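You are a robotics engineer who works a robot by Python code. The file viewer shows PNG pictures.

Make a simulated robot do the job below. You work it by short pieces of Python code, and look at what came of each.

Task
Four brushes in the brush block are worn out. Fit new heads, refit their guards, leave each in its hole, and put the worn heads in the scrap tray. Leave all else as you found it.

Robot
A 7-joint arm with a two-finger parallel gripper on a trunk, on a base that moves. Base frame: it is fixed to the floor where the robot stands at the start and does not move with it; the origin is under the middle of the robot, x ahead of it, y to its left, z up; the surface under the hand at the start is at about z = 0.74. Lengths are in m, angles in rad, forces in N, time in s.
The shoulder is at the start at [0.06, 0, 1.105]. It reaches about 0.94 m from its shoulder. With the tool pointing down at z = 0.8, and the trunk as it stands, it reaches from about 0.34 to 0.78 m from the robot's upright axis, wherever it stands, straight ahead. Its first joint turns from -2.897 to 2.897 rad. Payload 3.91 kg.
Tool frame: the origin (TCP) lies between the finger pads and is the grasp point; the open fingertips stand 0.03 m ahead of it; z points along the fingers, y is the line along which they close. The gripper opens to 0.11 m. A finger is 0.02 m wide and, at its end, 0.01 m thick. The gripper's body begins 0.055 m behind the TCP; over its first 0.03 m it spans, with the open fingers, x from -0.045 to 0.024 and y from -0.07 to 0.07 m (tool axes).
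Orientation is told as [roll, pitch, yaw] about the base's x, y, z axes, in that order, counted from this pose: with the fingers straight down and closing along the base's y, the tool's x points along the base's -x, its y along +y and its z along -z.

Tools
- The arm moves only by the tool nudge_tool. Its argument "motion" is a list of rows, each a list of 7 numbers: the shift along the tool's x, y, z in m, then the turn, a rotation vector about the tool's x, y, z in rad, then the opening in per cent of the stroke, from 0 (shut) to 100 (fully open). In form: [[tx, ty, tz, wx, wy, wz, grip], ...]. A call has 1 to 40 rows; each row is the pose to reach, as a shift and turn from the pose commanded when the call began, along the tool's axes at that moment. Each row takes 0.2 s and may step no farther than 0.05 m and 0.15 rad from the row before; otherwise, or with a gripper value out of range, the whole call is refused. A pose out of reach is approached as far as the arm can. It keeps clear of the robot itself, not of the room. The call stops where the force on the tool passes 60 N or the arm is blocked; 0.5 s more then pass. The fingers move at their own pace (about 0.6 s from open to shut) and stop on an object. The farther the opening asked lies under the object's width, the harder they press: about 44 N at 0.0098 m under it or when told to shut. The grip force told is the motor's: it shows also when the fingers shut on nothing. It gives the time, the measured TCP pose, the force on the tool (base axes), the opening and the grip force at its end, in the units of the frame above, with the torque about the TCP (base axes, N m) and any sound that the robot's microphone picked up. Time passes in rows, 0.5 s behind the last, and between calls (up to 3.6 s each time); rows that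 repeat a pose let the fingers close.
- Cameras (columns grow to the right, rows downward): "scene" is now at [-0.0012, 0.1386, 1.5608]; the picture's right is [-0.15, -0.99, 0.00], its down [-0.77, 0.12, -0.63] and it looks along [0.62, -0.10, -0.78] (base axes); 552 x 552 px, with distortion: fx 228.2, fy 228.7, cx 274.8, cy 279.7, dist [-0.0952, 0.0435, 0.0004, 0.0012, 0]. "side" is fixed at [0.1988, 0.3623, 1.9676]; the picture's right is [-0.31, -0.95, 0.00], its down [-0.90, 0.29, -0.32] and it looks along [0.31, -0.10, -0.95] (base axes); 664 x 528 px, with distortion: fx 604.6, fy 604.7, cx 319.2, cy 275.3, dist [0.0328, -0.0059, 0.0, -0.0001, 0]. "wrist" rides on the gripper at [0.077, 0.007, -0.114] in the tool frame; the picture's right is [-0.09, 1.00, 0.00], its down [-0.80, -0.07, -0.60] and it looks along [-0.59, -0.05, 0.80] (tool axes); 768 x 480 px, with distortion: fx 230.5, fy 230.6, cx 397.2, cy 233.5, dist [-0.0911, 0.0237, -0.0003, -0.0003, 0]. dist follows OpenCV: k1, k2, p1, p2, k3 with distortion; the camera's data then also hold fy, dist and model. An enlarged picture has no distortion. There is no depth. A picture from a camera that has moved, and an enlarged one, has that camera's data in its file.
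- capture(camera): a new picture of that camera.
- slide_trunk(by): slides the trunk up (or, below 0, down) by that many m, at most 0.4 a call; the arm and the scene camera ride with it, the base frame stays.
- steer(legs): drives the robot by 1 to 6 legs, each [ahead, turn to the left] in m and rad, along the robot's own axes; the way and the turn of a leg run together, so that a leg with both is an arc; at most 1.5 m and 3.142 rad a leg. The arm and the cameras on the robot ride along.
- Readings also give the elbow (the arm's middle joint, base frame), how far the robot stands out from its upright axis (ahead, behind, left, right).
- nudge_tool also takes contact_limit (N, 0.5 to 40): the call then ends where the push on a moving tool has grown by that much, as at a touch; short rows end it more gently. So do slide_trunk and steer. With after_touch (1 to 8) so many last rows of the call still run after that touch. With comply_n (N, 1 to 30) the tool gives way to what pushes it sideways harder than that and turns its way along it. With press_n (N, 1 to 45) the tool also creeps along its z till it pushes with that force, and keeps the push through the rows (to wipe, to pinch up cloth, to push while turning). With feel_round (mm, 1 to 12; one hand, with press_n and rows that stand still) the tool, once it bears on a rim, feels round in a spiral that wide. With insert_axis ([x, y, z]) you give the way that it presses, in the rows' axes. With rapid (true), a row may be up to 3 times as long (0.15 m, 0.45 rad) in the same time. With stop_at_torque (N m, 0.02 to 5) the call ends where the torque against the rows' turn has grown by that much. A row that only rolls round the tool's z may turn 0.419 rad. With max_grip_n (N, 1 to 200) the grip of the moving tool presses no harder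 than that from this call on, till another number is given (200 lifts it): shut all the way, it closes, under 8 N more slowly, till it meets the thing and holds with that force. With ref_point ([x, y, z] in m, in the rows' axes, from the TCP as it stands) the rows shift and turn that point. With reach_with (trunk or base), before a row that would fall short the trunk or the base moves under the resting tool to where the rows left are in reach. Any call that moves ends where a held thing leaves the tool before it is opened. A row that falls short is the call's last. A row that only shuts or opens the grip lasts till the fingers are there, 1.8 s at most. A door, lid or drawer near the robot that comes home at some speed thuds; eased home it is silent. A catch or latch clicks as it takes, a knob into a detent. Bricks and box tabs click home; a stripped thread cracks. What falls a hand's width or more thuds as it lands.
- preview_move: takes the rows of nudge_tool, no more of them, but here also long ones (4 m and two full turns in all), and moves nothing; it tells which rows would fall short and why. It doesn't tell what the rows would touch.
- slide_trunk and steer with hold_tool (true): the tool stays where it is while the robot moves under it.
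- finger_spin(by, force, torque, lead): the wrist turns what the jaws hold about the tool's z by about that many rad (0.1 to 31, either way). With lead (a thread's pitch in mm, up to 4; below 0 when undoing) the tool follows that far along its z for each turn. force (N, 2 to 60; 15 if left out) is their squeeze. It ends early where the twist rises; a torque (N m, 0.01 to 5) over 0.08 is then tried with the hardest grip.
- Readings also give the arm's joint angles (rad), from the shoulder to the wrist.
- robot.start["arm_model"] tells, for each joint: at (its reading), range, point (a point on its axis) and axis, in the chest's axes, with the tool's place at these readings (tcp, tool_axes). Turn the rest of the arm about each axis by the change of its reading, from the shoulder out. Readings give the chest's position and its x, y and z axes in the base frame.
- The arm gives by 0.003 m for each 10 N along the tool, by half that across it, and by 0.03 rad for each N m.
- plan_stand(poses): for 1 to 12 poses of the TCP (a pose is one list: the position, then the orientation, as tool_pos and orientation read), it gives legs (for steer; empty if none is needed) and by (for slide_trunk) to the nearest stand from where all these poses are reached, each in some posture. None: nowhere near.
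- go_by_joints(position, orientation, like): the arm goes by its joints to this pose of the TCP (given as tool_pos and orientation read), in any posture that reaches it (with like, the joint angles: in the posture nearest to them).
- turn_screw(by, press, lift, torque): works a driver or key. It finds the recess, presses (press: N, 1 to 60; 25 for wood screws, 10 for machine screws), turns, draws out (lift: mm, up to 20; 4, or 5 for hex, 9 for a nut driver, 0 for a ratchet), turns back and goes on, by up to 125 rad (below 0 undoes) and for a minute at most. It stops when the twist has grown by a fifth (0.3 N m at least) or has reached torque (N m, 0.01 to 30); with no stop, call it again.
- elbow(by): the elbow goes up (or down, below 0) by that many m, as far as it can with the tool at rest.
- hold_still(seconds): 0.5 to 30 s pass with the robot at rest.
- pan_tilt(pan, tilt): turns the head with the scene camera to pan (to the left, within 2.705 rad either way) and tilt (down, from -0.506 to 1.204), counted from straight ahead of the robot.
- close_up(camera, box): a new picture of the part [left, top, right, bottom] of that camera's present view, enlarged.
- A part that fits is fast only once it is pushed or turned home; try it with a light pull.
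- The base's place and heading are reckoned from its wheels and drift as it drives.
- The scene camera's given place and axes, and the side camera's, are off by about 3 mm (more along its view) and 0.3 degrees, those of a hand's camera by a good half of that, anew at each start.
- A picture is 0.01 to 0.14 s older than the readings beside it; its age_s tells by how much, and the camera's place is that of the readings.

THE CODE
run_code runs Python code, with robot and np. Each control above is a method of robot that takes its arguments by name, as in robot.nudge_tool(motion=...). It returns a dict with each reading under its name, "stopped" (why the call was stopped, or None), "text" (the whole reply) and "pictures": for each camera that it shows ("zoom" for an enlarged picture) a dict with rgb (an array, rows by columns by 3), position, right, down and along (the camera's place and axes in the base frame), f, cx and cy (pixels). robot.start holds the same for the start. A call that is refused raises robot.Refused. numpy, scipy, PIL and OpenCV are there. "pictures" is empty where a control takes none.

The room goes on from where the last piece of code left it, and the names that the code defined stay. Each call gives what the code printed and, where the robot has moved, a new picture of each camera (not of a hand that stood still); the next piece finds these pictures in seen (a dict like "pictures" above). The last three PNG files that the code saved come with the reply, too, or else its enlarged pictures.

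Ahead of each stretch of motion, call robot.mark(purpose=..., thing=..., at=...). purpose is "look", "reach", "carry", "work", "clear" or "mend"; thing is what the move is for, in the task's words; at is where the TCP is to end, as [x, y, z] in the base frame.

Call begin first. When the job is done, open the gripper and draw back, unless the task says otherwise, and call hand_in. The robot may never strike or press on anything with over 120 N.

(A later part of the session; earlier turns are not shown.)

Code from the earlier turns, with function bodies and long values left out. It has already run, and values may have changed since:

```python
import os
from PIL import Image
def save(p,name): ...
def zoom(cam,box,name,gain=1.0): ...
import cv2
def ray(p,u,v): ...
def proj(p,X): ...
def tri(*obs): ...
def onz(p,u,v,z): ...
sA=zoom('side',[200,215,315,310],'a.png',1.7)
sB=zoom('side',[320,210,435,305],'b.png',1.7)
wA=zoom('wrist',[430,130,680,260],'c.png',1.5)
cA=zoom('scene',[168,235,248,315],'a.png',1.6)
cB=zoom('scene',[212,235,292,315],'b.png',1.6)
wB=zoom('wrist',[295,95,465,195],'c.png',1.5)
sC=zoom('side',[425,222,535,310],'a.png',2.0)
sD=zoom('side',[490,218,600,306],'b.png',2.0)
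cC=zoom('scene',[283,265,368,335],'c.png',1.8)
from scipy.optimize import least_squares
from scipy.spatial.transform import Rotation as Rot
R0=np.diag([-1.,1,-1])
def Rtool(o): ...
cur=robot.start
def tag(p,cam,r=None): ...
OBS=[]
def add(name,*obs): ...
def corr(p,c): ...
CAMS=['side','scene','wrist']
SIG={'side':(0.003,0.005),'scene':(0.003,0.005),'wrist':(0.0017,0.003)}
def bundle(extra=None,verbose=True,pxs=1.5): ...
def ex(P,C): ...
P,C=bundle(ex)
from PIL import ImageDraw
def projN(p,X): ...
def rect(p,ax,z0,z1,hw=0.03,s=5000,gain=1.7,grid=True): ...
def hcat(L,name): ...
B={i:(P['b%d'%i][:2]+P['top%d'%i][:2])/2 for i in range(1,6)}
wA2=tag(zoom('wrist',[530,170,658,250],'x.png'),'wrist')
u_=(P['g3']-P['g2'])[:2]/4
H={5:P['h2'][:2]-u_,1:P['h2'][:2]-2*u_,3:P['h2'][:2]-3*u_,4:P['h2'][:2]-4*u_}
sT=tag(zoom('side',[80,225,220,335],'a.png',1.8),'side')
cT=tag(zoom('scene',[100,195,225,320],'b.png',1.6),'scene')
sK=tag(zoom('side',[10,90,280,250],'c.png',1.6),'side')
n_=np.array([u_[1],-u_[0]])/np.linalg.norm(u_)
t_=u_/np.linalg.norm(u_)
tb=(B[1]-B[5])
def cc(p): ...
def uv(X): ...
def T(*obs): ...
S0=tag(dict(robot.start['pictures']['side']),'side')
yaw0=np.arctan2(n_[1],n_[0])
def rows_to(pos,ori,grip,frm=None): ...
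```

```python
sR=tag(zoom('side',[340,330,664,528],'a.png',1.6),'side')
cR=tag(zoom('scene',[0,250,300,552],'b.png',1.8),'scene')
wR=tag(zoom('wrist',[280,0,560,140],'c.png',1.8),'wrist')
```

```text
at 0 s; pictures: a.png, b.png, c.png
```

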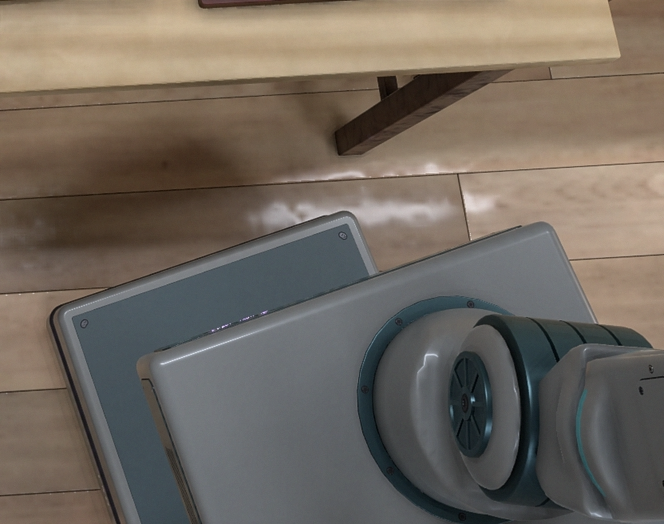

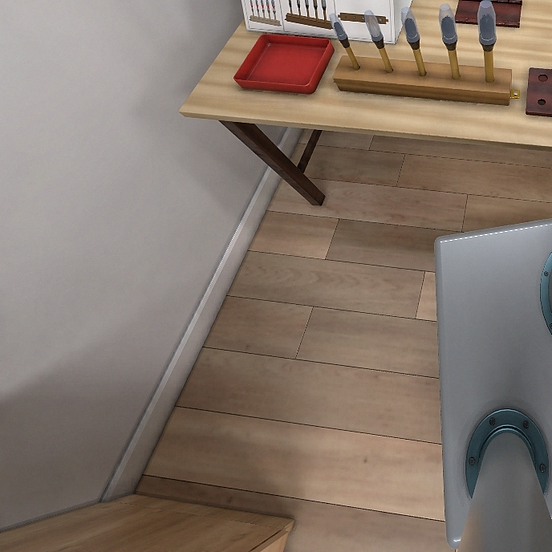

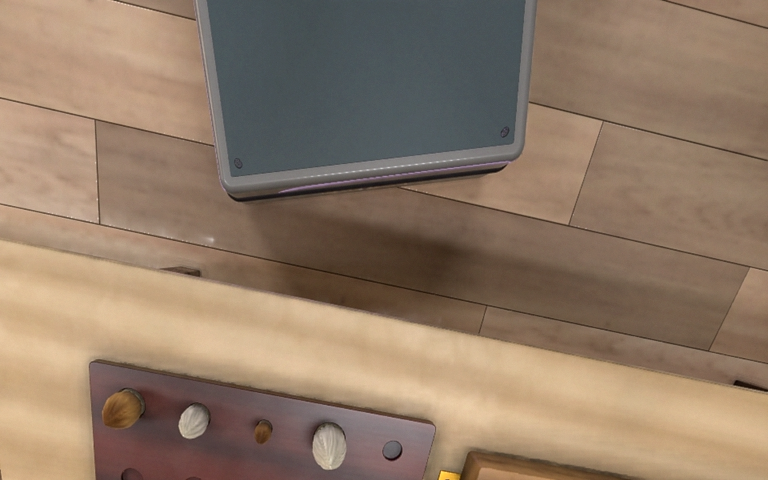

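```python
for nm,o in dict(baseL=((sR,84,324),(wR,504,132)),baseR=((sR,343,235),(wR,238,163)),plateL=((sR,143,357),(cR,436,238))).items():
    X,e=T(*o);print(nm,X,uv(X),np.round(e,4))
Xp,_=T((sR,143,357),(cR,436,238))
print('plateR',onz(cc(sR),548,222,Xp[2]))
Xb,_=T((sR,84,324),(wR,504,132))
print('base corners',onz(cc(sR),52,310,Xb[2]),onz(cc(sR),353,210,Xb[2]))
print('legR',uv(onz(cc(sR),339,155,0)),'legL',uv(onz(cc(cR),322,205,0)))
for px in ((135,494),(295,519),(284,551)):
    print(px,[uv(onz(cc(cR),*px,z)) for z in (0,0.4,0.74)])
print('wall',uv(onz(cc(cR),215,320,0)))
```

```text
baseL [0.217  0.1847 0.2471] [0.1626 0.234  0.2471] [0.0001 0.0001]
baseR [ 0.217  -0.1835  0.2561] [ 0.2566 -0.122   0.2561] [0.0002 0.0002]
plateL [0.1727 0.2176 0.9228] [0.1114 0.2545 0.9228] [0.0016 0.0016]
plateR [ 0.1677 -0.1344  0.9228]
base corners [0.2466 0.2189 0.2471] [ 0.2437 -0.2126  0.2471]
legR [ 0.4033 -0.2131  0.    ] legL [0.402 0.89  0.   ]
(135, 494) [array([-0.3805,  1.0871,  0.    ]), array([-0.2928,  0.8425,  0.4   ]), array([-0.2183,  0.6347,  0.74  ])]
(295, 519) [array([-0.378 ,  0.6452,  0.    ]), array([-0.2909,  0.5138,  0.4   ]), array([-0.217 ,  0.4022,  0.74  ])]
(284, 551) [array([-0.4319,  0.6495,  0.    ]), array([-0.3311,  0.517 ,  0.4   ]), array([-0.2454,  0.4045,  0.74  ])]
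wall [0.0082 1.0922 0.    ]
at 0 s; pictures: none, as the robot has not moved
```

```python
def show(r):
    print('stopped:',r['stopped'],'| t',r['clock'],'| pos',r['tool_pos'],'uv',uv(np.array(r['tool_pos'])),'ori',r['orientation'],'\n F',r['wrist_force'],'T',r['ft_torque'],'w',r['gripper_width'],'gf',r['grasp_force'])
print(np.round(0.04*n_+0.30*t_,3))
robot.mark(purpose='reach',thing='brush block, head rack and scrap tray (stand from which all are in reach)',at=[0.483,0.096,1.219])
r=robot.steer(legs=[[0,1.178],[0.304,0],[0,-1.436]])
cur=r; print(r['text'])
```

```text
[0.115 0.28 ]
clock: 8.5
tool_pos: [0.4852, 0.0908, 1.2171]
orientation: [-0.002, -0.003, -0.259]
wrist_force: [-0.3, 1.1, -0.2]
ft_torque: [-0.01, -0.03, 0.03]
gripper_width: 0.11
grasp_force: 0.0
joint angles: [0.41, -0.084, 0.154, 1.943, 0.014, 1.281, -0.258]
elbow: [0.1832, 0.264, 1.4863]
trunk travel left (down, up): [-0.55, 0.06]
robot x, y, heading: [0.1177, 0.277, -0.266]
stands out: [0.45, 0.252, 0.258, 0.258]
chest position: [0.118, 0.2776, 1.1048]
chest axes: [[0.9668, -0.2555, 0.0], [0.2555, 0.9668, 0.0], [0.0, 0.0, 1.0]]
head pan, tilt: [-0.152, 0.888]
at 8 s; pictures: scene, wrist, side
```

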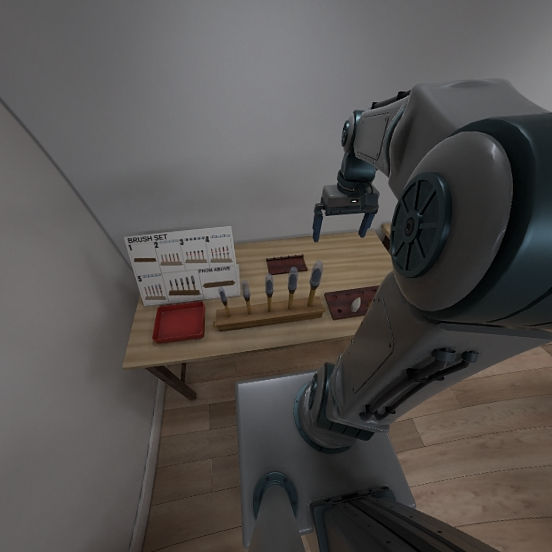

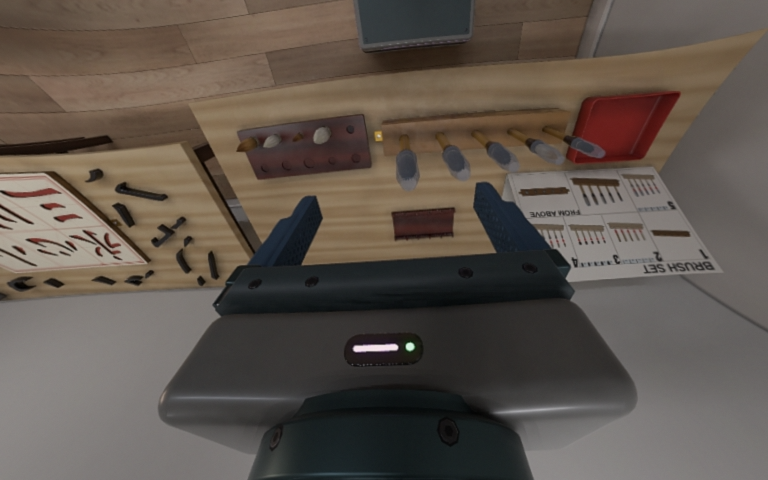

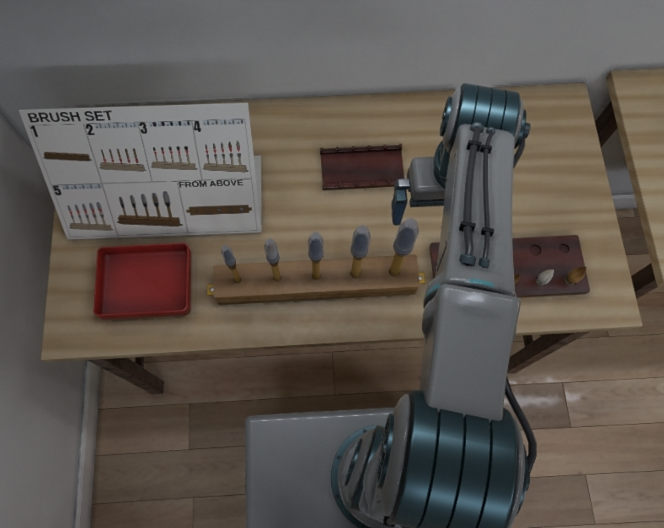

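```python
w1a=tag(zoom('wrist',[365,105,493,195],'a.png',1.3),'wrist')
w1b=tag(zoom('wrist',[465,105,615,190],'b.png',1.3),'wrist')
w1c=tag(zoom('wrist',[230,100,390,190],'c.png',1.5),'wrist')
```

```text
at 8 s; pictures: a.png, b.png, c.png
```

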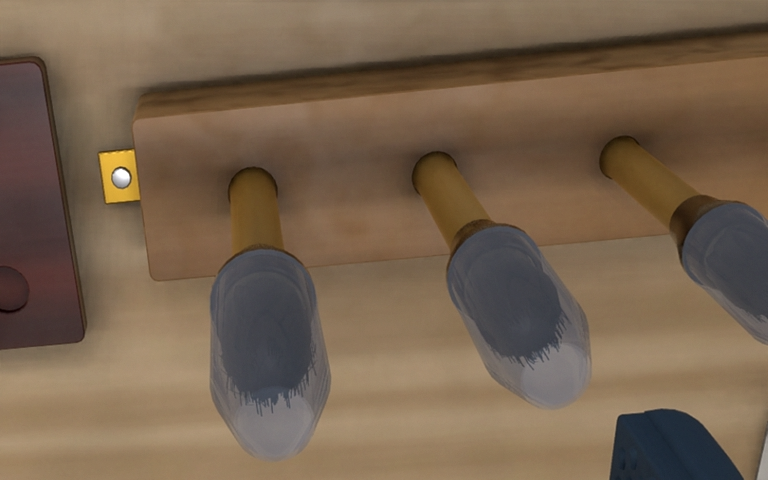

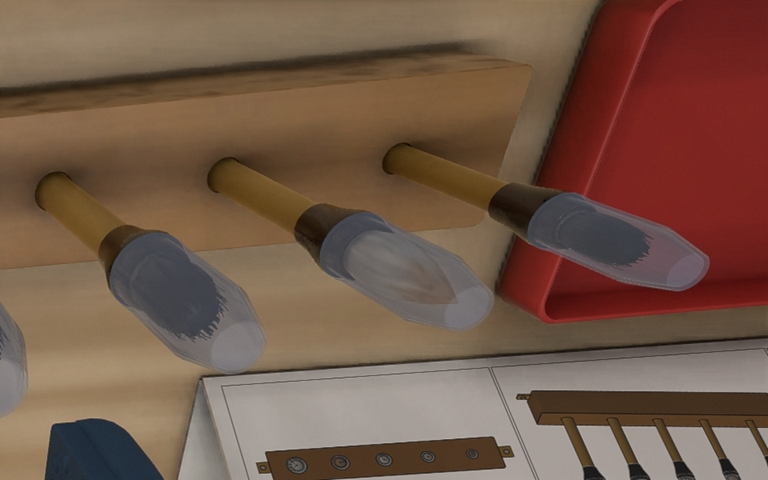

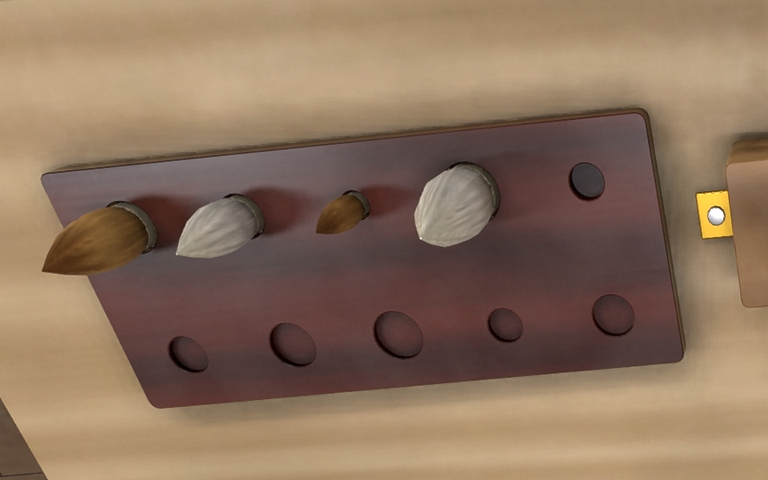

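```python
c1a=tag(zoom('scene',[205,255,297,340],'a.png',1.6),'scene')
c1b=tag(zoom('scene',[282,250,378,335],'b.png',1.6),'scene')
```

```text
at 8 s; pictures: a.png, b.png
```

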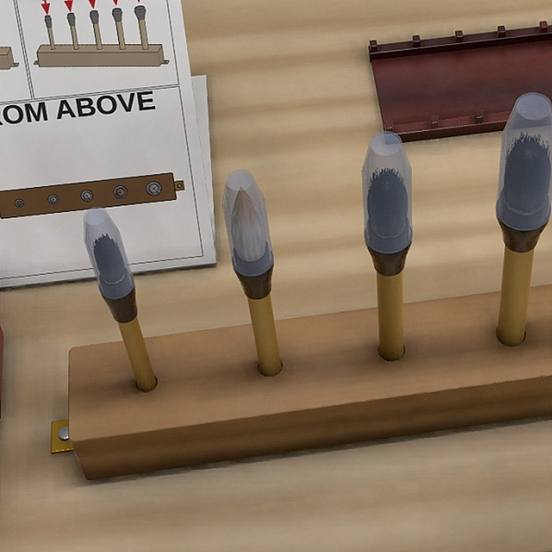

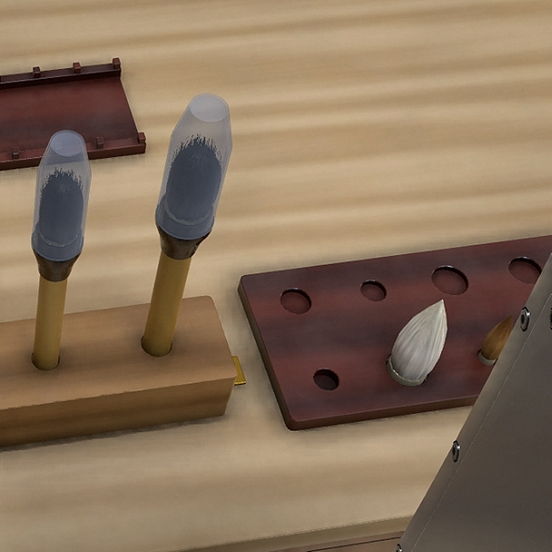

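```python
for p in (wA,w1a):
    print(p['Rt'].T@(p['position']-p['tp']),p['Rt'].T@p['right'],p['Rt'].T@p['down'],p['Rt'].T@p['along'])
for p in (sA,sB,sC,sD,cA,cB,cC,wA,wB,wA2,sT,cT,sK): p['ep']=0
add('screwR',(w1a,121.5,178),(w1c,716,215))
add('g3',(w1c,613.5,314.5),(c1b,296,301))
add('g1',(w1c,505.5,325),(c1b,373,290.5))
add('g5',(w1c,398.5,334.5),(c1b,449.5,280))
add('g4',(w1c,293.5,344.5))
add('g2',(w1c,188.5,354.5))
add('h2',(w1c,587,181),(c1b,326.5,380))
add('t5',(w1c,420,238),(c1b,442,299))
add('t1',(w1c,316,233))
add('t3',(w1c,177,254))
add('t4',(w1c,42,270))
add('b5',(w1a,253,191),(c1b,156.5,344))
add('b4',(w1a,435,174),(c1b,46,359),(c1a,511,336))
add('b3',(w1a,620,157),(w1b,54,191),(c1a,392,352))
add('b2',(w1b,225,176),(c1a,270,367))
add('b1',(w1b,399,159),(c1a,146,383))
add('top5',(w1a,275,424),(c1b,210,108))
add('top4',(w1a,551,376),(c1b,67,143),(c1a,534,106))
add('top3',(w1b,239,346),(c1a,385,143))
add('top2',(w1b,468,306),(c1a,239,180))
add('top1',(w1b,688,271),(c1a,95,216))
def corr(p,c,G=None,dp=None):
    q=dict(p)
    A=np.array([p['right'],p['down'],p['along']]).T
    dR=Rot.from_rotvec(A@c[3:]).as_matrix(); pos=np.array(p['position'])+A@c[:3]; A=dR@A
    if dp is not None:
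        pos=pos+dp[:3]; A=Rot.from_rotvec(dp[3:]).as_matrix()@A
    if G is None: G=GG
    if p.get('ep',1)==0 or p['cam']=='side':
        Rg=Rot.from_rotvec([0,0,G[2]]).as_matrix(); o=np.array([0.55,0.15,0])
        pos=Rg@(pos-o)+o+[G[0],G[1],0]; A=Rg@A
    q['position']=pos; q['right'],q['down'],q['along']=A.T
    return q
GG=np.zeros(3)
def pkey(p): return (p['cam'],)+tuple(np.round(p['position'],4))
def bundle(extra=None,verbose=True,pxs=1.0):
    global GG,DP
    names=sorted({o[0] for o in OBS}); keys=sorted({pkey(o[1]) for o in OBS if o[1]['cam']!='side'})
    X0=[P[m] if m in P else tri(*[(p,u,v) for n,p,u,v in OBS if n==m])[0] for m in names]
    nk=len(keys); o0=21+6*nk
    def unpack(x):
        return {c:x[6*i:6*i+6] for i,c in enumerate(CAMS)},x[18:21],{k:x[21+6*i:27+6*i] for i,k in enumerate(keys)},dict(zip(names,x[o0:].reshape(-1,3)))
    def res(x):
        C,G,D,P=unpack(x); out=[];cache={}
        for n,p,u,v in OBS:
            if id(p) not in cache: cache[id(p)]=corr(p,C[p['cam']],G,D.get(pkey(p)))
            out+=list((proj(cache[id(p)],P[n])-[u,v])/pxs)
        for c in CAMS: out+=list(C[c][:3]/SIG[c][0])+list(C[c][3:]/SIG[c][1])
        out+=list(G/0.03)
        for k in keys: out+=list(D[k][:3]/0.0005)+list(D[k][3:]/0.0015)
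        if extra: out+=list(extra(P,C))
        return np.array(out)
    s=least_squares(res,np.r_[np.zeros(o0),np.ravel(X0)],x_scale=0.001,loss='soft_l1',max_nfev=40)
    C,GG,DP,Pn=unpack(s.x)
    if verbose:
        for c in C: print(c,C[c])
        print('G',GG)
        for k in DP: print(k[0],DP[k])
        r=res(s.x)[:2*len(OBS)].reshape(-1,2)*pxs
        for n in names: print(n,Pn[n],np.round([np.linalg.norm(r[i]) for i,o in enumerate(OBS) if o[0]==n],1))
    return Pn,C
def ex(P,C):
    z=[P[k][2] for k in('g1','g2','g3','g4','g5','h2')]; zb=[P['b%d'%i][2] for i in range(1,6)]
    return list((z-np.mean(z))/0.0002)+list((zb-np.mean(zb))/0.0003)
P,C=bundle(ex)
```

```text
[ 0.0769  0.0068 -0.1135] [-0.0873  0.9962 -0.0011] [-0.8001 -0.0708 -0.5956] [-0.5934 -0.051   0.8033]
[ 0.0767  0.007  -0.1162] [-0.0888  0.9961 -0.0012] [-0.8019 -0.0722 -0.5931] [-0.5908 -0.0517  0.8052]
side [-0.0009  0.0016  0.0019  0.0027 -0.0011  0.0009]
scene [ 0.0002  0.0019 -0.0014 -0.0019  0.0027  0.0015]
wrist [-0.0003  0.0013 -0.      0.0016 -0.0007 -0.0014]
G [ 0.0017 -0.006   0.0025]
scene [ 0.     -0.     -0.      0.0005  0.0001  0.0005]
scene [-0.0001  0.      0.     -0.0005  0.0002 -0.0008]
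wrist [-0.     -0.      0.0001 -0.0001 -0.0007 -0.0004]
wrist [ 0.0001 -0.     -0.0001  0.0001  0.0014  0.0006]
b1 [0.6246 0.3956 0.7956] [0.5 0.6 2.1 0.3 0.2]
b2 [0.6042 0.3182 0.7956] [0.7 0.8 2.  1.2 0.9]
b3 [0.5836 0.2406 0.7955] [0.9 0.3 0.5 0.5 0.6 1.9]
b4 [0.563  0.1635 0.7955] [0.2 0.8 0.5 0.6 0.7 1.6]
b5 [0.5427 0.0862 0.7955] [0.4 1.2 0.6 0.6 0.9]
g1 [ 0.5395 -0.1066  0.7554] [0.4 0.5 0.4 0.3 0.3]
g2 [ 0.4927 -0.2864  0.7554] [0.2 0.4 0.4 0.1]
g3 [ 0.5552 -0.0469  0.7554] [0.9 0.5 0.4 0.9 0.3]
g4 [ 0.5083 -0.2263  0.7554] [0.3 0.4 0.2 0.5]
g5 [ 0.524  -0.1666  0.7554] [0.4 0.4 0.6 0.5 0.8 0.5]
h2 [ 0.4876 -0.0292  0.7554] [0.6 0.4 0.8 0.6 0.6]
screwR [0.5273 0.0262 0.7474] [1.2 0.8 0.4 0.5 0.8 0.5]
t1 [ 0.456  -0.1483  0.8114] [0.4 0.3 2.2 2.9 1.9]
t3 [ 0.441  -0.2097  0.8256] [0.7 0.5 1.2 0.3]
t4 [ 0.4249 -0.2691  0.8345] [0.3 0.6 0.9 0. ]
t5 [ 0.4722 -0.0894  0.8429] [0.2 0.6 0.6 0.7 1. ]
top1 [0.6248 0.3954 0.9735] [0.2 1.7 3.  0.8 0.8]
top2 [0.6047 0.318  0.9894] [0.5 2.3 0.5 2.4 0.4]
top3 [0.584 0.241 1.006] [0.5 0.5 0.3 0.5 0.5]
top4 [0.5642 0.163  1.0216] [0.3 0.9 0.2 0.5 4.1 0.5 0.4]
top5 [0.5441 0.0855 1.0373] [1.5 0.6 2.3 0.9]
at 8 s; pictures: none, as the robot has not moved
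```

```python
def axes(p): return np.array([p['right'],p['down'],p['along']]).T
for w,s in ((wA,cA),(w1a,c1a)):
    print(w['position'],s['position'],axes(s).T@(w['position']-s['position']),Rot.from_matrix(axes(s).T@axes(w)).as_rotvec())
    print(axes(w))
for i in range(3):
    r=robot.capture(camera='wrist'); print(r.get('tool_pos'),r.get('orientation'),r['pictures']['wrist']['position'],r['pictures']['wrist']['along'])
am=robot.start['arm_model']; print(np.array(am['tcp'])+robot.start['chest position'])
```

```text
[ 0.3259 -0.0774  1.3322] [-0.0012  0.1386  1.5608] [ 0.164 -0.132  0.402] [-0.0594  0.0703  3.091 ]
[[ 0.0893  0.8006  0.5925]
 [ 0.996  -0.0718 -0.053 ]
 [-0.      0.5949 -0.8038]]
[0.4126 0.1175 1.3331] [0.1519 0.4117 1.5609] [ 0.1658 -0.1328  0.4016] [-0.0585  0.0689  3.0908]
[[ 0.3409  0.7552  0.5598]
 [ 0.9401 -0.2736 -0.2035]
 [-0.0005  0.5956 -0.8033]]
None None [0.4126 0.1175 1.3331] [ 0.5598 -0.2035 -0.8033]
None None [0.4126 0.1175 1.3331] [ 0.5598 -0.2035 -0.8033]
None None [0.4126 0.1175 1.3331] [ 0.5598 -0.2035 -0.8033]
[ 0.4032 -0.0853  1.2177]
at 8 s; pictures: none, as the robot has not moved
```

```python
from scipy.spatial.transform import Slerp
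B={i:(P['b%d'%i][:2]+P['top%d'%i][:2])/2 for i in range(1,6)}
t_=(B[1]-B[5]); t_/=np.linalg.norm(t_); n_=np.array([t_[1],-t_[0]]); yaw0=np.arctan2(n_[1],n_[0])
YW=yaw0-np.pi/2; RW=Rtool([0,0,YW])
def W(u,v,z): return np.array([*(u*n_+v*t_),z])
CT=np.array([0.0768,0.0069,-0.1145]); CR=Rot.from_matrix(np.array([[-0.088,0.9962,-0.0011],[-0.801,-0.0715,-0.5944],[-0.5921,-0.0513,0.8042]]).T).as_matrix()
def campose(p):
    R=Rot.from_matrix(axes(p)).as_matrix()@CR.T
    return p['position']-R@CT,R
cp,cR_=campose(w1a)
cmd={'p':(cp+np.array(cur['tool_pos']))/2,'R':Rtool([0,0,-0.259]),'g':100.}
print(cp,Rot.from_matrix(cR_@R0.T).as_euler('xyz'))
LOG=[]
def G_(w): return float(np.clip(w/0.11*100,0,100))
def plan(wps,v=0.04,blend=0.04,ease=True,hold=0):
    # wps: (pos, R or None, grip% or None); corners rounded; rows evenly timed, eased at both ends
    Ps=[cmd['p']];Rs=[cmd['R']];Gs=[cmd['g']]
    for p,R,g in wps:
        Ps.append(np.array(p,float));Rs.append(Rs[-1] if R is None else R);Gs.append(Gs[-1] if g is None else g)
    X=np.array([np.r_[p,Rot.from_matrix(cmd['R'].T@R).as_rotvec(),g] for p,R,g in zip(Ps,Rs,Gs)])
    pts=[X[0]]
    for i in range(1,len(X)-1):
        l0=np.linalg.norm(X[i,:3]-X[i-1,:3]);l1=np.linalg.norm(X[i+1,:3]-X[i,:3])
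        b=blend[i-1] if isinstance(blend,(list,tuple)) else blend
        a=X[i]+(X[i-1]-X[i])*min(b/max(l0,1e-9),0.5 if i>1 else 0.95); c=X[i]+(X[i+1]-X[i])*min(b/max(l1,1e-9),0.5 if i<len(X)-2 else 0.95)
        for s in np.linspace(0,1,25): pts.append((1-s)**2*a+2*s*(1-s)*X[i]+s*s*c)
    pts.append(X[-1]);pts=np.array(pts)
    d=np.maximum(np.linalg.norm(np.diff(pts[:,:3],axis=0),axis=1)/v,np.linalg.norm(np.diff(pts[:,3:6],axis=0),axis=1)/0.135)+1e-9
    S=np.r_[0,np.cumsum(d)];L=S[-1]
    n=max(1,int(np.ceil(L)))
    while True:
        w=np.array([min(1,(k+0.8)/2.2,(n-1-k+0.7)/3.0) for k in range(n)]) if ease else np.ones(n)
        if w.sum()>=L-1e-6:break
        n+=1
    s=np.cumsum(w)/w.sum()*L
    Y=np.array([np.interp(s,S,pts[:,j]) for j in range(7)]).T
    rows=[[float(a) for a in np.r_[cmd['R'].T@(y[:3]-cmd['p']),y[3:]]] for y in Y]
    rows+= [rows[-1]]*hold
    return rows,(Ps[-1],Rs[-1],Gs[-1])
def run(rows,end,**kw):
    global cur
    r=robot.nudge_tool(motion=rows,**kw); cur=r
    cmd['p'],cmd['R'],cmd['g']=end
    show(r)
    w=r['pictures'].get('wrist') or robot.capture(camera='wrist')['pictures']['wrist']
    cp,cR=campose(w); r['cp']=cp; r['cR']=cR
    LOG.append((cmd['p'].copy(),cmd['R'].copy(),np.array(r['tool_pos']),Rtool(r['orientation']),cp,cR,r['stopped'],r['wrist_force']))
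    f=lambda d:np.round(uv(d)*1000,1)
    print(' rows',len(rows),'read-cmd',f(np.array(r['tool_pos'])-cmd['p']),'cam-cmd',f(cp-cmd['p']),'mm; rot read',np.round(uv(Rot.from_matrix(Rtool(r['orientation'])@cmd['R'].T).as_rotvec())*1000,1),'cam',np.round(uv(Rot.from_matrix(cR@cmd['R'].T).as_rotvec())*1000,1))
    ex_=[l for l in r['text'].split('\n') if not any(l.startswith(k) for k in('clock','tool_pos','orient','wrist_force','ft_t','gripper_w','grasp_f','elbow','trunk t','robot x','stands','chest','head pan','at '))]
    print(' ',ex_)
    return r
def go(wps,v=0.04,blend=0.04,ease=True,hold=0,**kw):
    rows,end=plan(wps,v,blend,ease,hold); return run(rows,end,**kw)
def mark(purpose,thing,at): robot.mark(purpose=purpose,thing=thing,at=[round(float(a),4) for a in at])
tg=np.r_[B[5],1.085]
rows,end=plan([(np.r_[B[5],1.13],RW,G_(0.058)),(tg,None,None)])
print(len(rows),robot.preview_move(motion=rows)['text'])
mark('reach','guard of brush 5',np.r_[B[5],0.997])
r=run(rows,end)
```

```text
[0.4852 0.0909 1.2187] [-0.0018 -0.0014 -0.2598]
15 every row is in reach
stopped: None | t 12.1 | pos [0.5431, 0.0881, 1.0848] uv [0.5029 0.2231 1.0848] ori [0.0, -0.002, -1.827] 
 F [0.6, 0.0, 0.1] T [0.02, 0.0, -0.01] w 0.0582 gf 0.0
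 rows 15 read-cmd [-0.8  2.1 -0.2] cam-cmd [-0.7  0.8  1.3] mm; rot read [-2.  -0.   0.5] cam [-4.5  1.6 -0.4]
  ['joint angles: [0.323, 0.182, 0.154, 2.04, -0.038, 0.92, 1.421]', "joints allow a turn about the tool's z of: [1.571, -5.411]"]
at 12 s; pictures: scene, wrist, side
```

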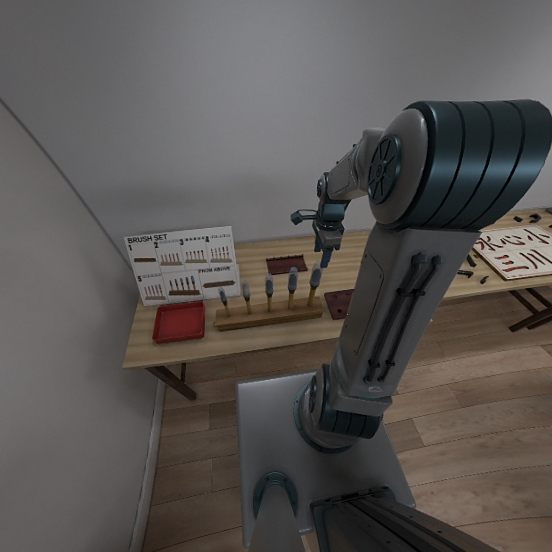

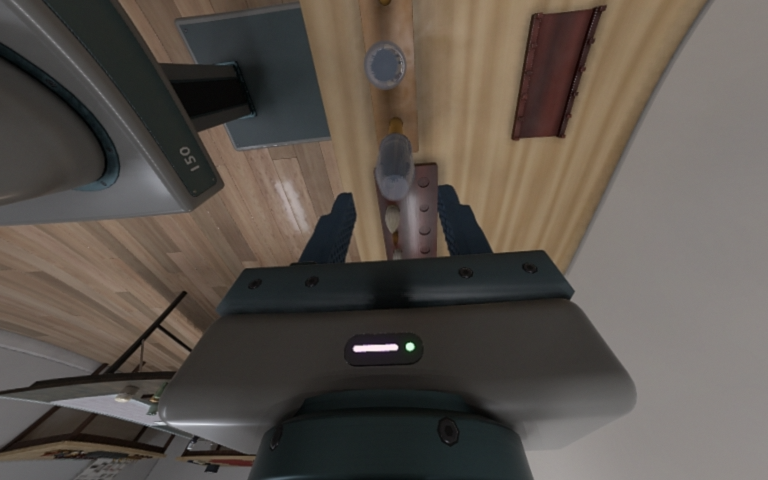

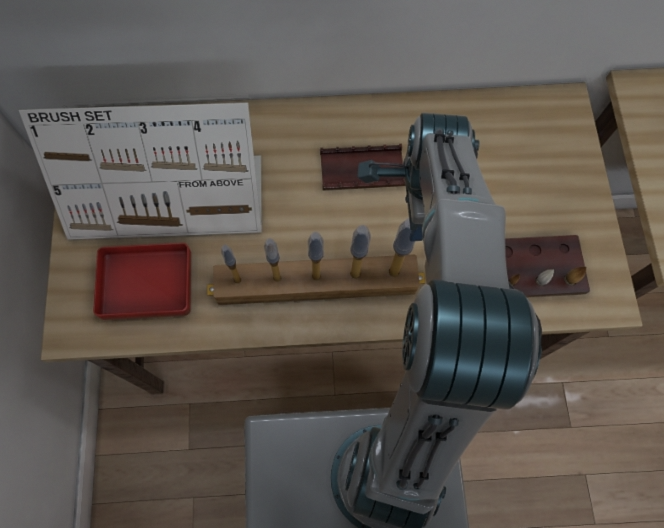

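```python
w2a=tag(zoom('wrist',[332,125,460,205],'a.png',1.5),'wrist')
w2b=tag(zoom('wrist',[320,20,480,120],'b.png',1.5),'wrist')
c2=tag(zoom('scene',[270,225,362,317],'c.png',1.7),'scene')
print(proj(cc(w2a),P['top5']),proj(cc(w2a),P['b5']),proj(cc(w2b),P['top4']))
print(c2['position'],c1a['position'],c2['along'],c1a['along'])
```

```text
[404.7374 376.4337] [392.9586  -2.7771] [333.753  226.7645]
[0.152  0.4116 1.5609] [0.1519 0.4117 1.5609] [ 0.5786 -0.2509 -0.776 ] [ 0.5785 -0.2516 -0.7759]
at 12 s; pictures: a.png, b.png, c.png
```

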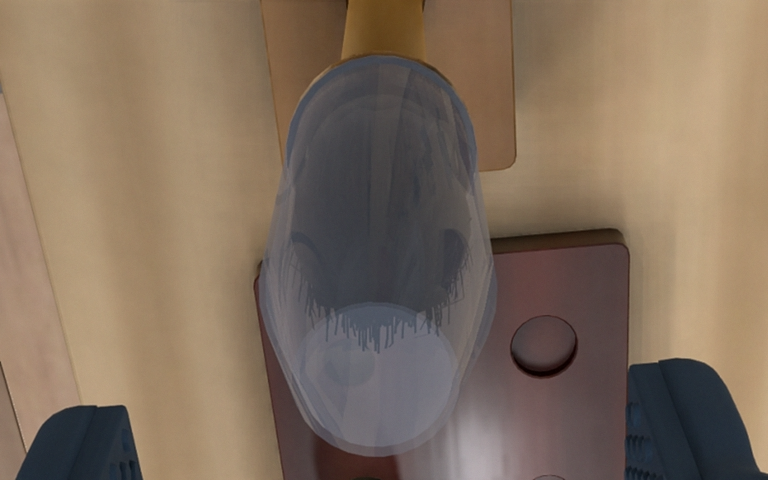

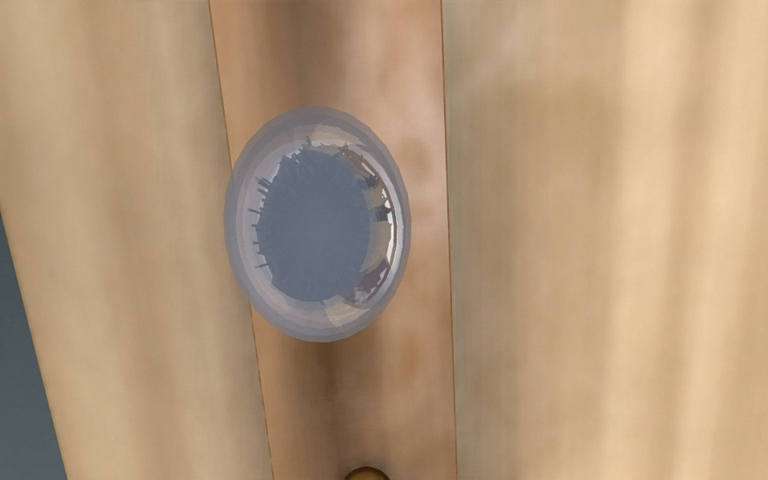

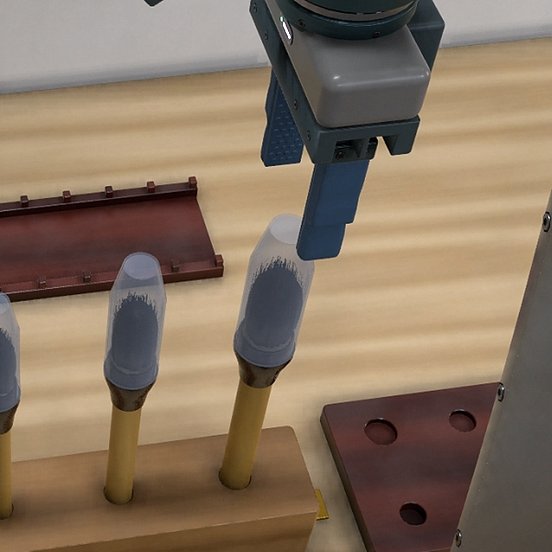

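```python
add('top5',(w2a,379,379),(c2,287,229))
add('g3',(w2a,544,346),(c2,381,431))
add('top4',(w2b,317,224),(c2,141.5,266.5))
add('g1',(c2,462,420.5)); add('h2',(c2,413,513.5)); add('b5',(c2,235.5,478)); add('b4',(c2,119,495))
def totool(p,X):
    tp,R=campose(p); return R.T@(X-tp)
for nm,(u,v) in dict(L=(127,405),R=(629,366)).items():
    for q in (w2a,cc(w2a)):
        o,d=ray(q,u,v); tp,R=campose(w2a); o=R.T@(o-tp); d=R.T@d
        print(nm,o+d*(0.03-o[2])/d[2])
P,C=bundle(ex)
for nm,(u,v) in dict(L=(127,405),R=(629,366)).items():
        o,d=ray(cc(w2a),u,v); tp,R=campose(w2a); o=R.T@(o-tp); d=R.T@d
        print(nm,o+d*(0.03-o[2])/d[2])
for i in range(1,6): print(i,uv(P['b%d'%i]),uv(P['top%d'%i]))
print(uv(cmd['p']))
```

```text
L [ 0.0085 -0.0304  0.03  ]
L [ 0.0073 -0.0311  0.03  ]
R [0.0082 0.0289 0.03  ]
R [0.0071 0.0284 0.03  ]
side [-0.0006  0.0021  0.0034  0.0021 -0.0011  0.0006]
scene [-0.0003  0.0014 -0.0011 -0.0027  0.003   0.0016]
wrist [ 0.0009  0.0008 -0.0005  0.0022 -0.0004 -0.0019]
G [ 0.0026 -0.005   0.0028]
scene [ 0.0001  0.     -0.0001  0.0005  0.0002  0.0012]
scene [-0.0001  0.0001 -0.     -0.0004  0.0002  0.    ]
scene [-0.     -0.0001  0.0001 -0.0001 -0.     -0.002 ]
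wrist [-0.0001 -0.0001  0.0002 -0.0001 -0.0005 -0.0007]
wrist [ 0.0001  0.0001 -0.      0.      0.0012  0.0006]
wrist [ 0.0001 -0.0001 -0.0001  0.     -0.0001  0.0004]
b1 [0.6232 0.3964 0.7974] [0.6 0.6 2.1 0.3 0.2]
b2 [0.603  0.3192 0.7974] [0.7 0.8 2.  1.2 0.8]
b3 [0.5825 0.2419 0.7973] [0.9 0.2 0.5 0.5 0.6 1.9]
b4 [0.5619 0.1649 0.7972] [0.1 0.8 0.6 0.7 0.8 1.5 1.2]
b5 [0.5418 0.0879 0.7972] [0.4 1.1 0.5 0.6 0.9 0.3]
g1 [ 0.5387 -0.1042  0.7577] [0.4 0.5 0.5 0.3 0.2 0.3]
g2 [ 0.4921 -0.2834  0.7577] [0.2 0.4 0.5 0. ]
g3 [ 0.5542 -0.0447  0.7577] [0.9 0.5 0.5 1.  0.3 0.  0.8]
g4 [ 0.5076 -0.2235  0.7577] [0.3 0.4 0.2 0.5]
g5 [ 0.5232 -0.164   0.7577] [0.4 0.4 0.5 0.5 0.8 0.4]
h2 [ 0.4869 -0.0271  0.7576] [0.6 0.5 0.8 0.6 0.7 0.5]
screwR [0.5264 0.0281 0.7495] [1.2 0.8 0.3 0.5 0.8 0.5]
t1 [ 0.4555 -0.1458  0.8135] [0.4 0.3 2.3 2.9 1.9]
t3 [ 0.4406 -0.207   0.8276] [0.8 0.4 1.2 0.2]
t4 [ 0.4246 -0.2662  0.8365] [0.2 0.6 0.8 0.1]
t5 [ 0.4716 -0.0871  0.8448] [0.2 0.5 0.6 0.7 0.9]
top1 [0.6235 0.3962 0.9747] [0.2 1.7 3.  0.8 0.9]
top2 [0.6036 0.319  0.9906] [0.5 2.2 0.5 2.5 0.5]
top3 [0.583  0.2422 1.0072] [0.6 0.6 0.4 0.7 0.7]
top4 [0.5634 0.1644 1.0226] [0.3 1.1 0.5 0.6 4.1 0.4 0.6 0.3 0.7]
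top5 [0.5427 0.0876 1.0395] [2.  1.2 1.5 1.  0.3 3.2]
L [ 0.008  -0.0299  0.03  ]
R [0.0078 0.0297 0.03  ]
1 [0.5022 0.5416 0.7974] [0.5025 0.5415 0.9747]
2 [0.5022 0.4619 0.7974] [0.5028 0.4618 0.9906]
3 [0.502  0.3818 0.7973] [0.5024 0.3823 1.0072]
4 [0.5016 0.3022 0.7972] [0.5032 0.3021 1.0226]
5 [0.5017 0.2226 0.7972] [0.5027 0.2225 1.0395]
[0.5038 0.221  1.085 ]
at 12 s; pictures: none, as the robot has not moved
```

```python
g5=W(0.5030,0.2215,0.998)
mark('reach','guard of brush 5',g5)
rows,end=plan([(g5,None,G_(0.050))],v=0.03)
rows+= [rows[-1][:6]+[0.]]; end=(end[0],end[1],0.)
r=run(rows,end,max_grip_n=20)
w3=tag(zoom('wrist',[300,130,500,270],'a.png',1.5),'wrist')
c3=tag(zoom('scene',[270,235,362,327],'b.png',1.7),'scene')
```

```text
stopped: None | t 14.8 | pos [0.5421, 0.087, 0.999] uv [0.5022 0.2218 0.999 ] ori [-0.002, -0.002, -1.827] 
 F [-0.4, 0.1, 0.4] T [0.01, -0.03, -0.03] w 0.0364 gf 17.5
 rows 7 read-cmd [-0.8  0.3  1. ] cam-cmd [-1.8  2.2  0.8] mm; rot read [-2.   2.   0.5] cam [-3.8  3.1  0.6]
  ['joint angles: [0.297, 0.33, 0.129, 2.138, -0.073, 0.679, 1.452]', "joints allow a turn about the tool's z of: [2.618, -5.411]"]
at 15 s; pictures: scene, wrist, side, a.png, b.png
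```

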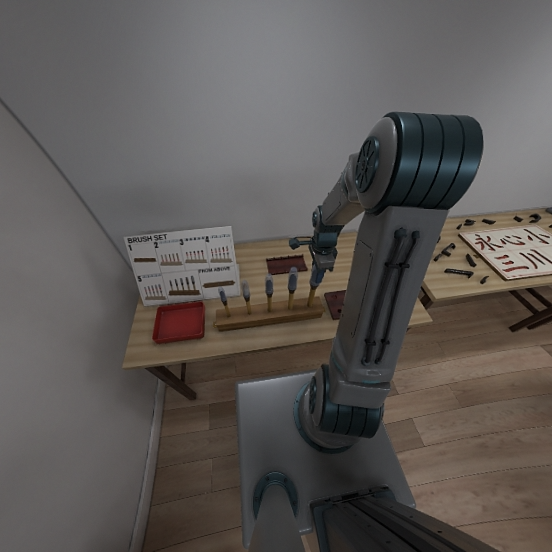

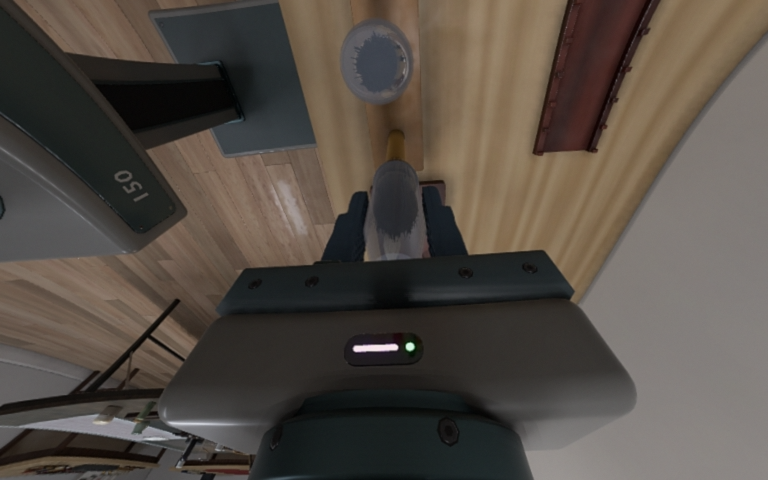

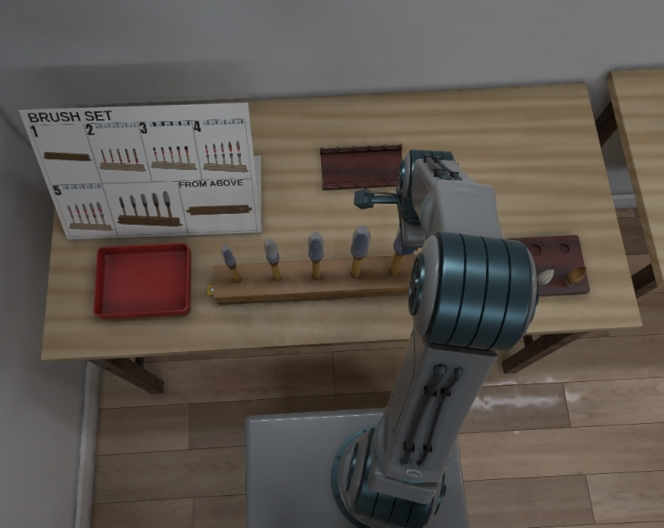

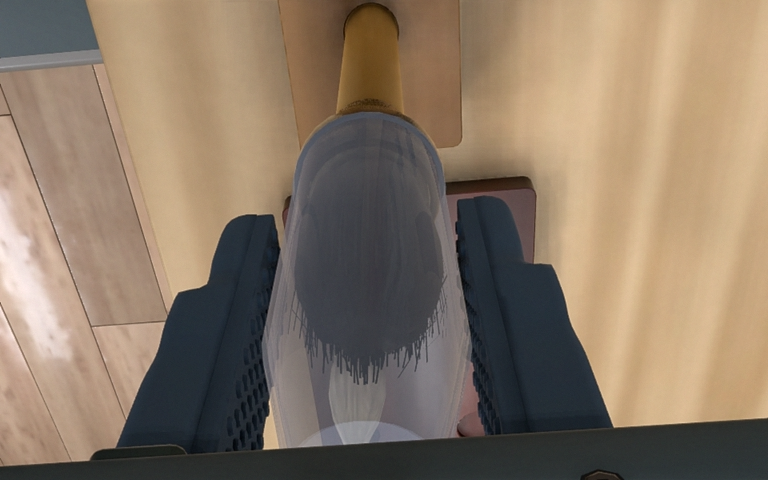

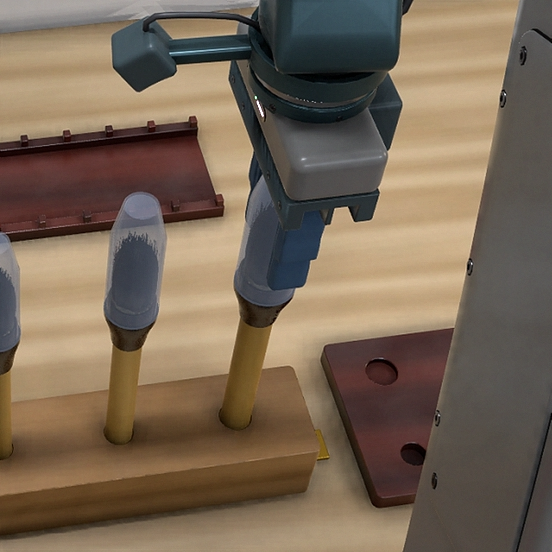

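```python
mark('work','guard of brush 5 (pull off)',g5+[0,0,0.016])
r=go([(g5+[0,0,0.016],None,None)],v=0.004,ease=False,contact_limit=25)
w4=tag(zoom('wrist',[300,130,500,270],'a.png',1.5),'wrist')
c4=tag(zoom('scene',[270,235,362,327],'b.png',1.7),'scene')
```

```text
stopped: None | t 16.2 | pos [0.5424, 0.0882, 1.0123] uv [0.5022 0.223  1.0123] ori [-0.002, -0.002, -1.827] 
 F [0.4, -0.8, -0.3] T [-0.01, 0.0, 0.0] w 0.0364 gf 17.6
 rows 5 read-cmd [-0.8  1.5 -1.7] cam-cmd [-1.2  1.5 -0.3] mm; rot read [-2.   2.   0.5] cam [-3.9  2.8  0.3]
  ['joint angles: [0.298, 0.298, 0.131, 2.126, -0.065, 0.721, 1.445]', "joints allow a turn about the tool's z of: [2.618, -5.411]"]
at 16 s; pictures: scene, wrist, side, a.png, b.png
```

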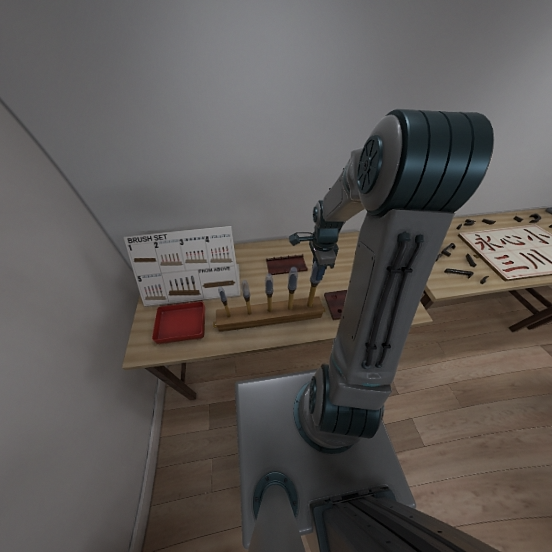

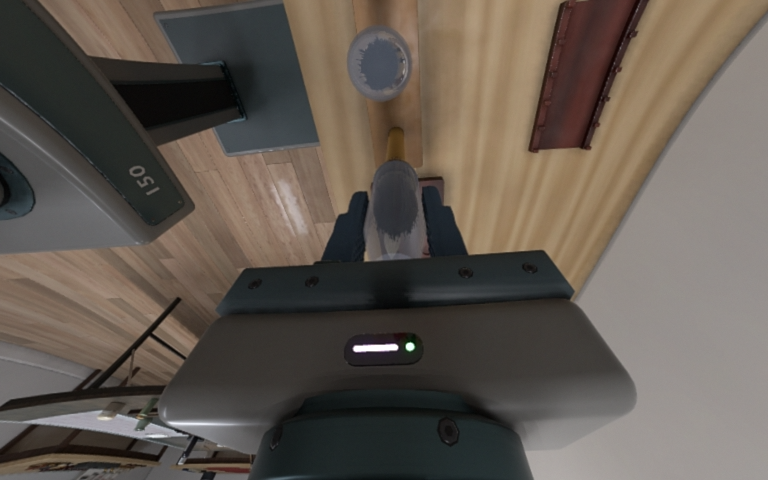

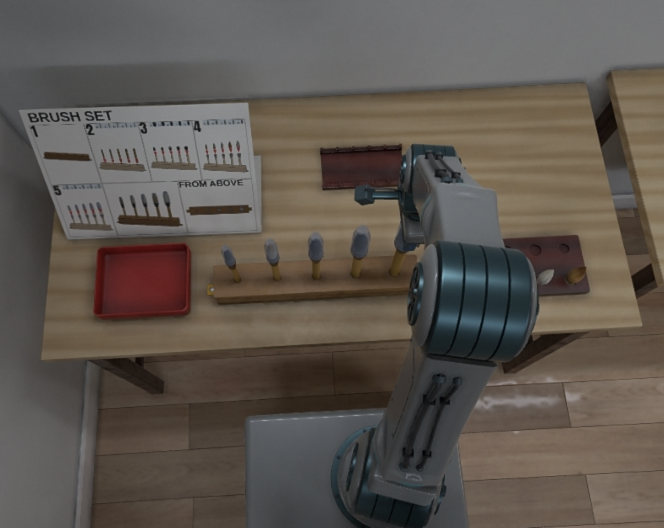

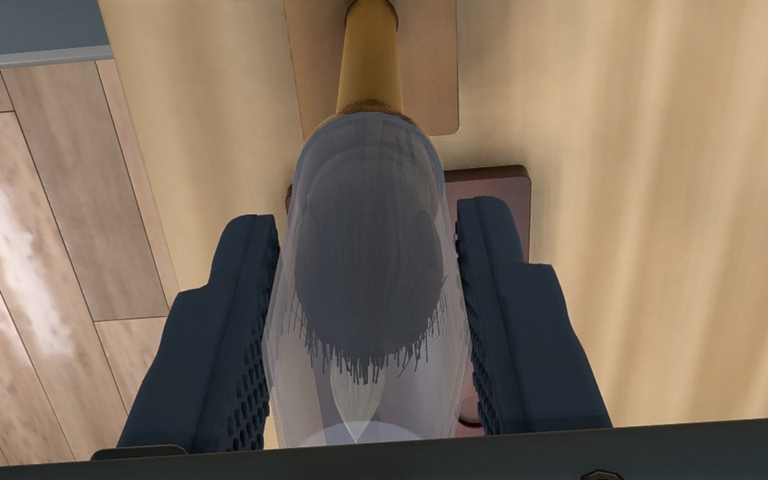

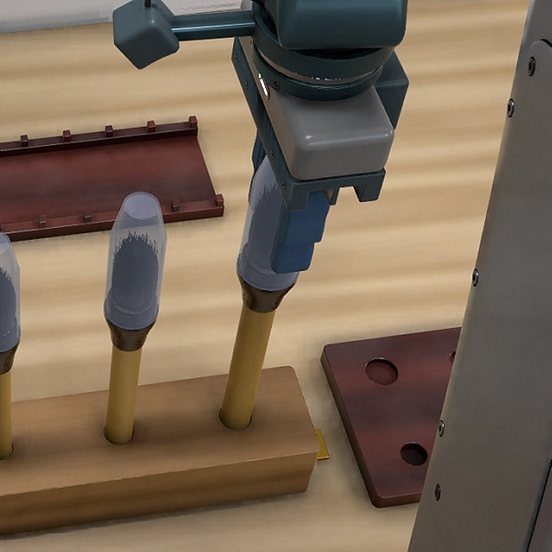

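```python
print(r['text'])
p=zoom('side',[75,112,165,183],'a.png',2.0)
Image.open('a.png').resize((1328,1048),Image.LANCZOS).save('a.png')
p=zoom('wrist',[490,0,690,170],'b.png',1.8)
p=zoom('scene',[122,222,240,310],'c.png',1.8)
Image.open('c.png').resize((1104,1104),Image.LANCZOS).save('c.png')
```

```text
clock: 16.2
tool_pos: [0.5424, 0.0882, 1.0123]
orientation: [-0.002, -0.002, -1.827]
wrist_force: [0.4, -0.8, -0.3]
ft_torque: [-0.01, 0.0, 0.0]
gripper_width: 0.0364
grasp_force: 17.6
joint angles: [0.298, 0.298, 0.131, 2.126, -0.065, 0.721, 1.445]
elbow: [0.3043, 0.1899, 1.4584]
joints allow a turn about the tool's z of: [2.618, -5.411]
trunk travel left (down, up): [-0.55, 0.06]
robot x, y, heading: [0.1177, 0.277, -0.264]
stands out: [0.515, 0.252, 0.258, 0.258]
chest position: [0.118, 0.2776, 1.1048]
chest axes: [[0.9671, -0.2545, 0.0], [0.2545, 0.9671, -0.0001], [0.0, 0.0001, 1.0]]
head pan, tilt: [-0.152, 0.888]
at 16 s; pictures: a.png, b.png, c.png
```

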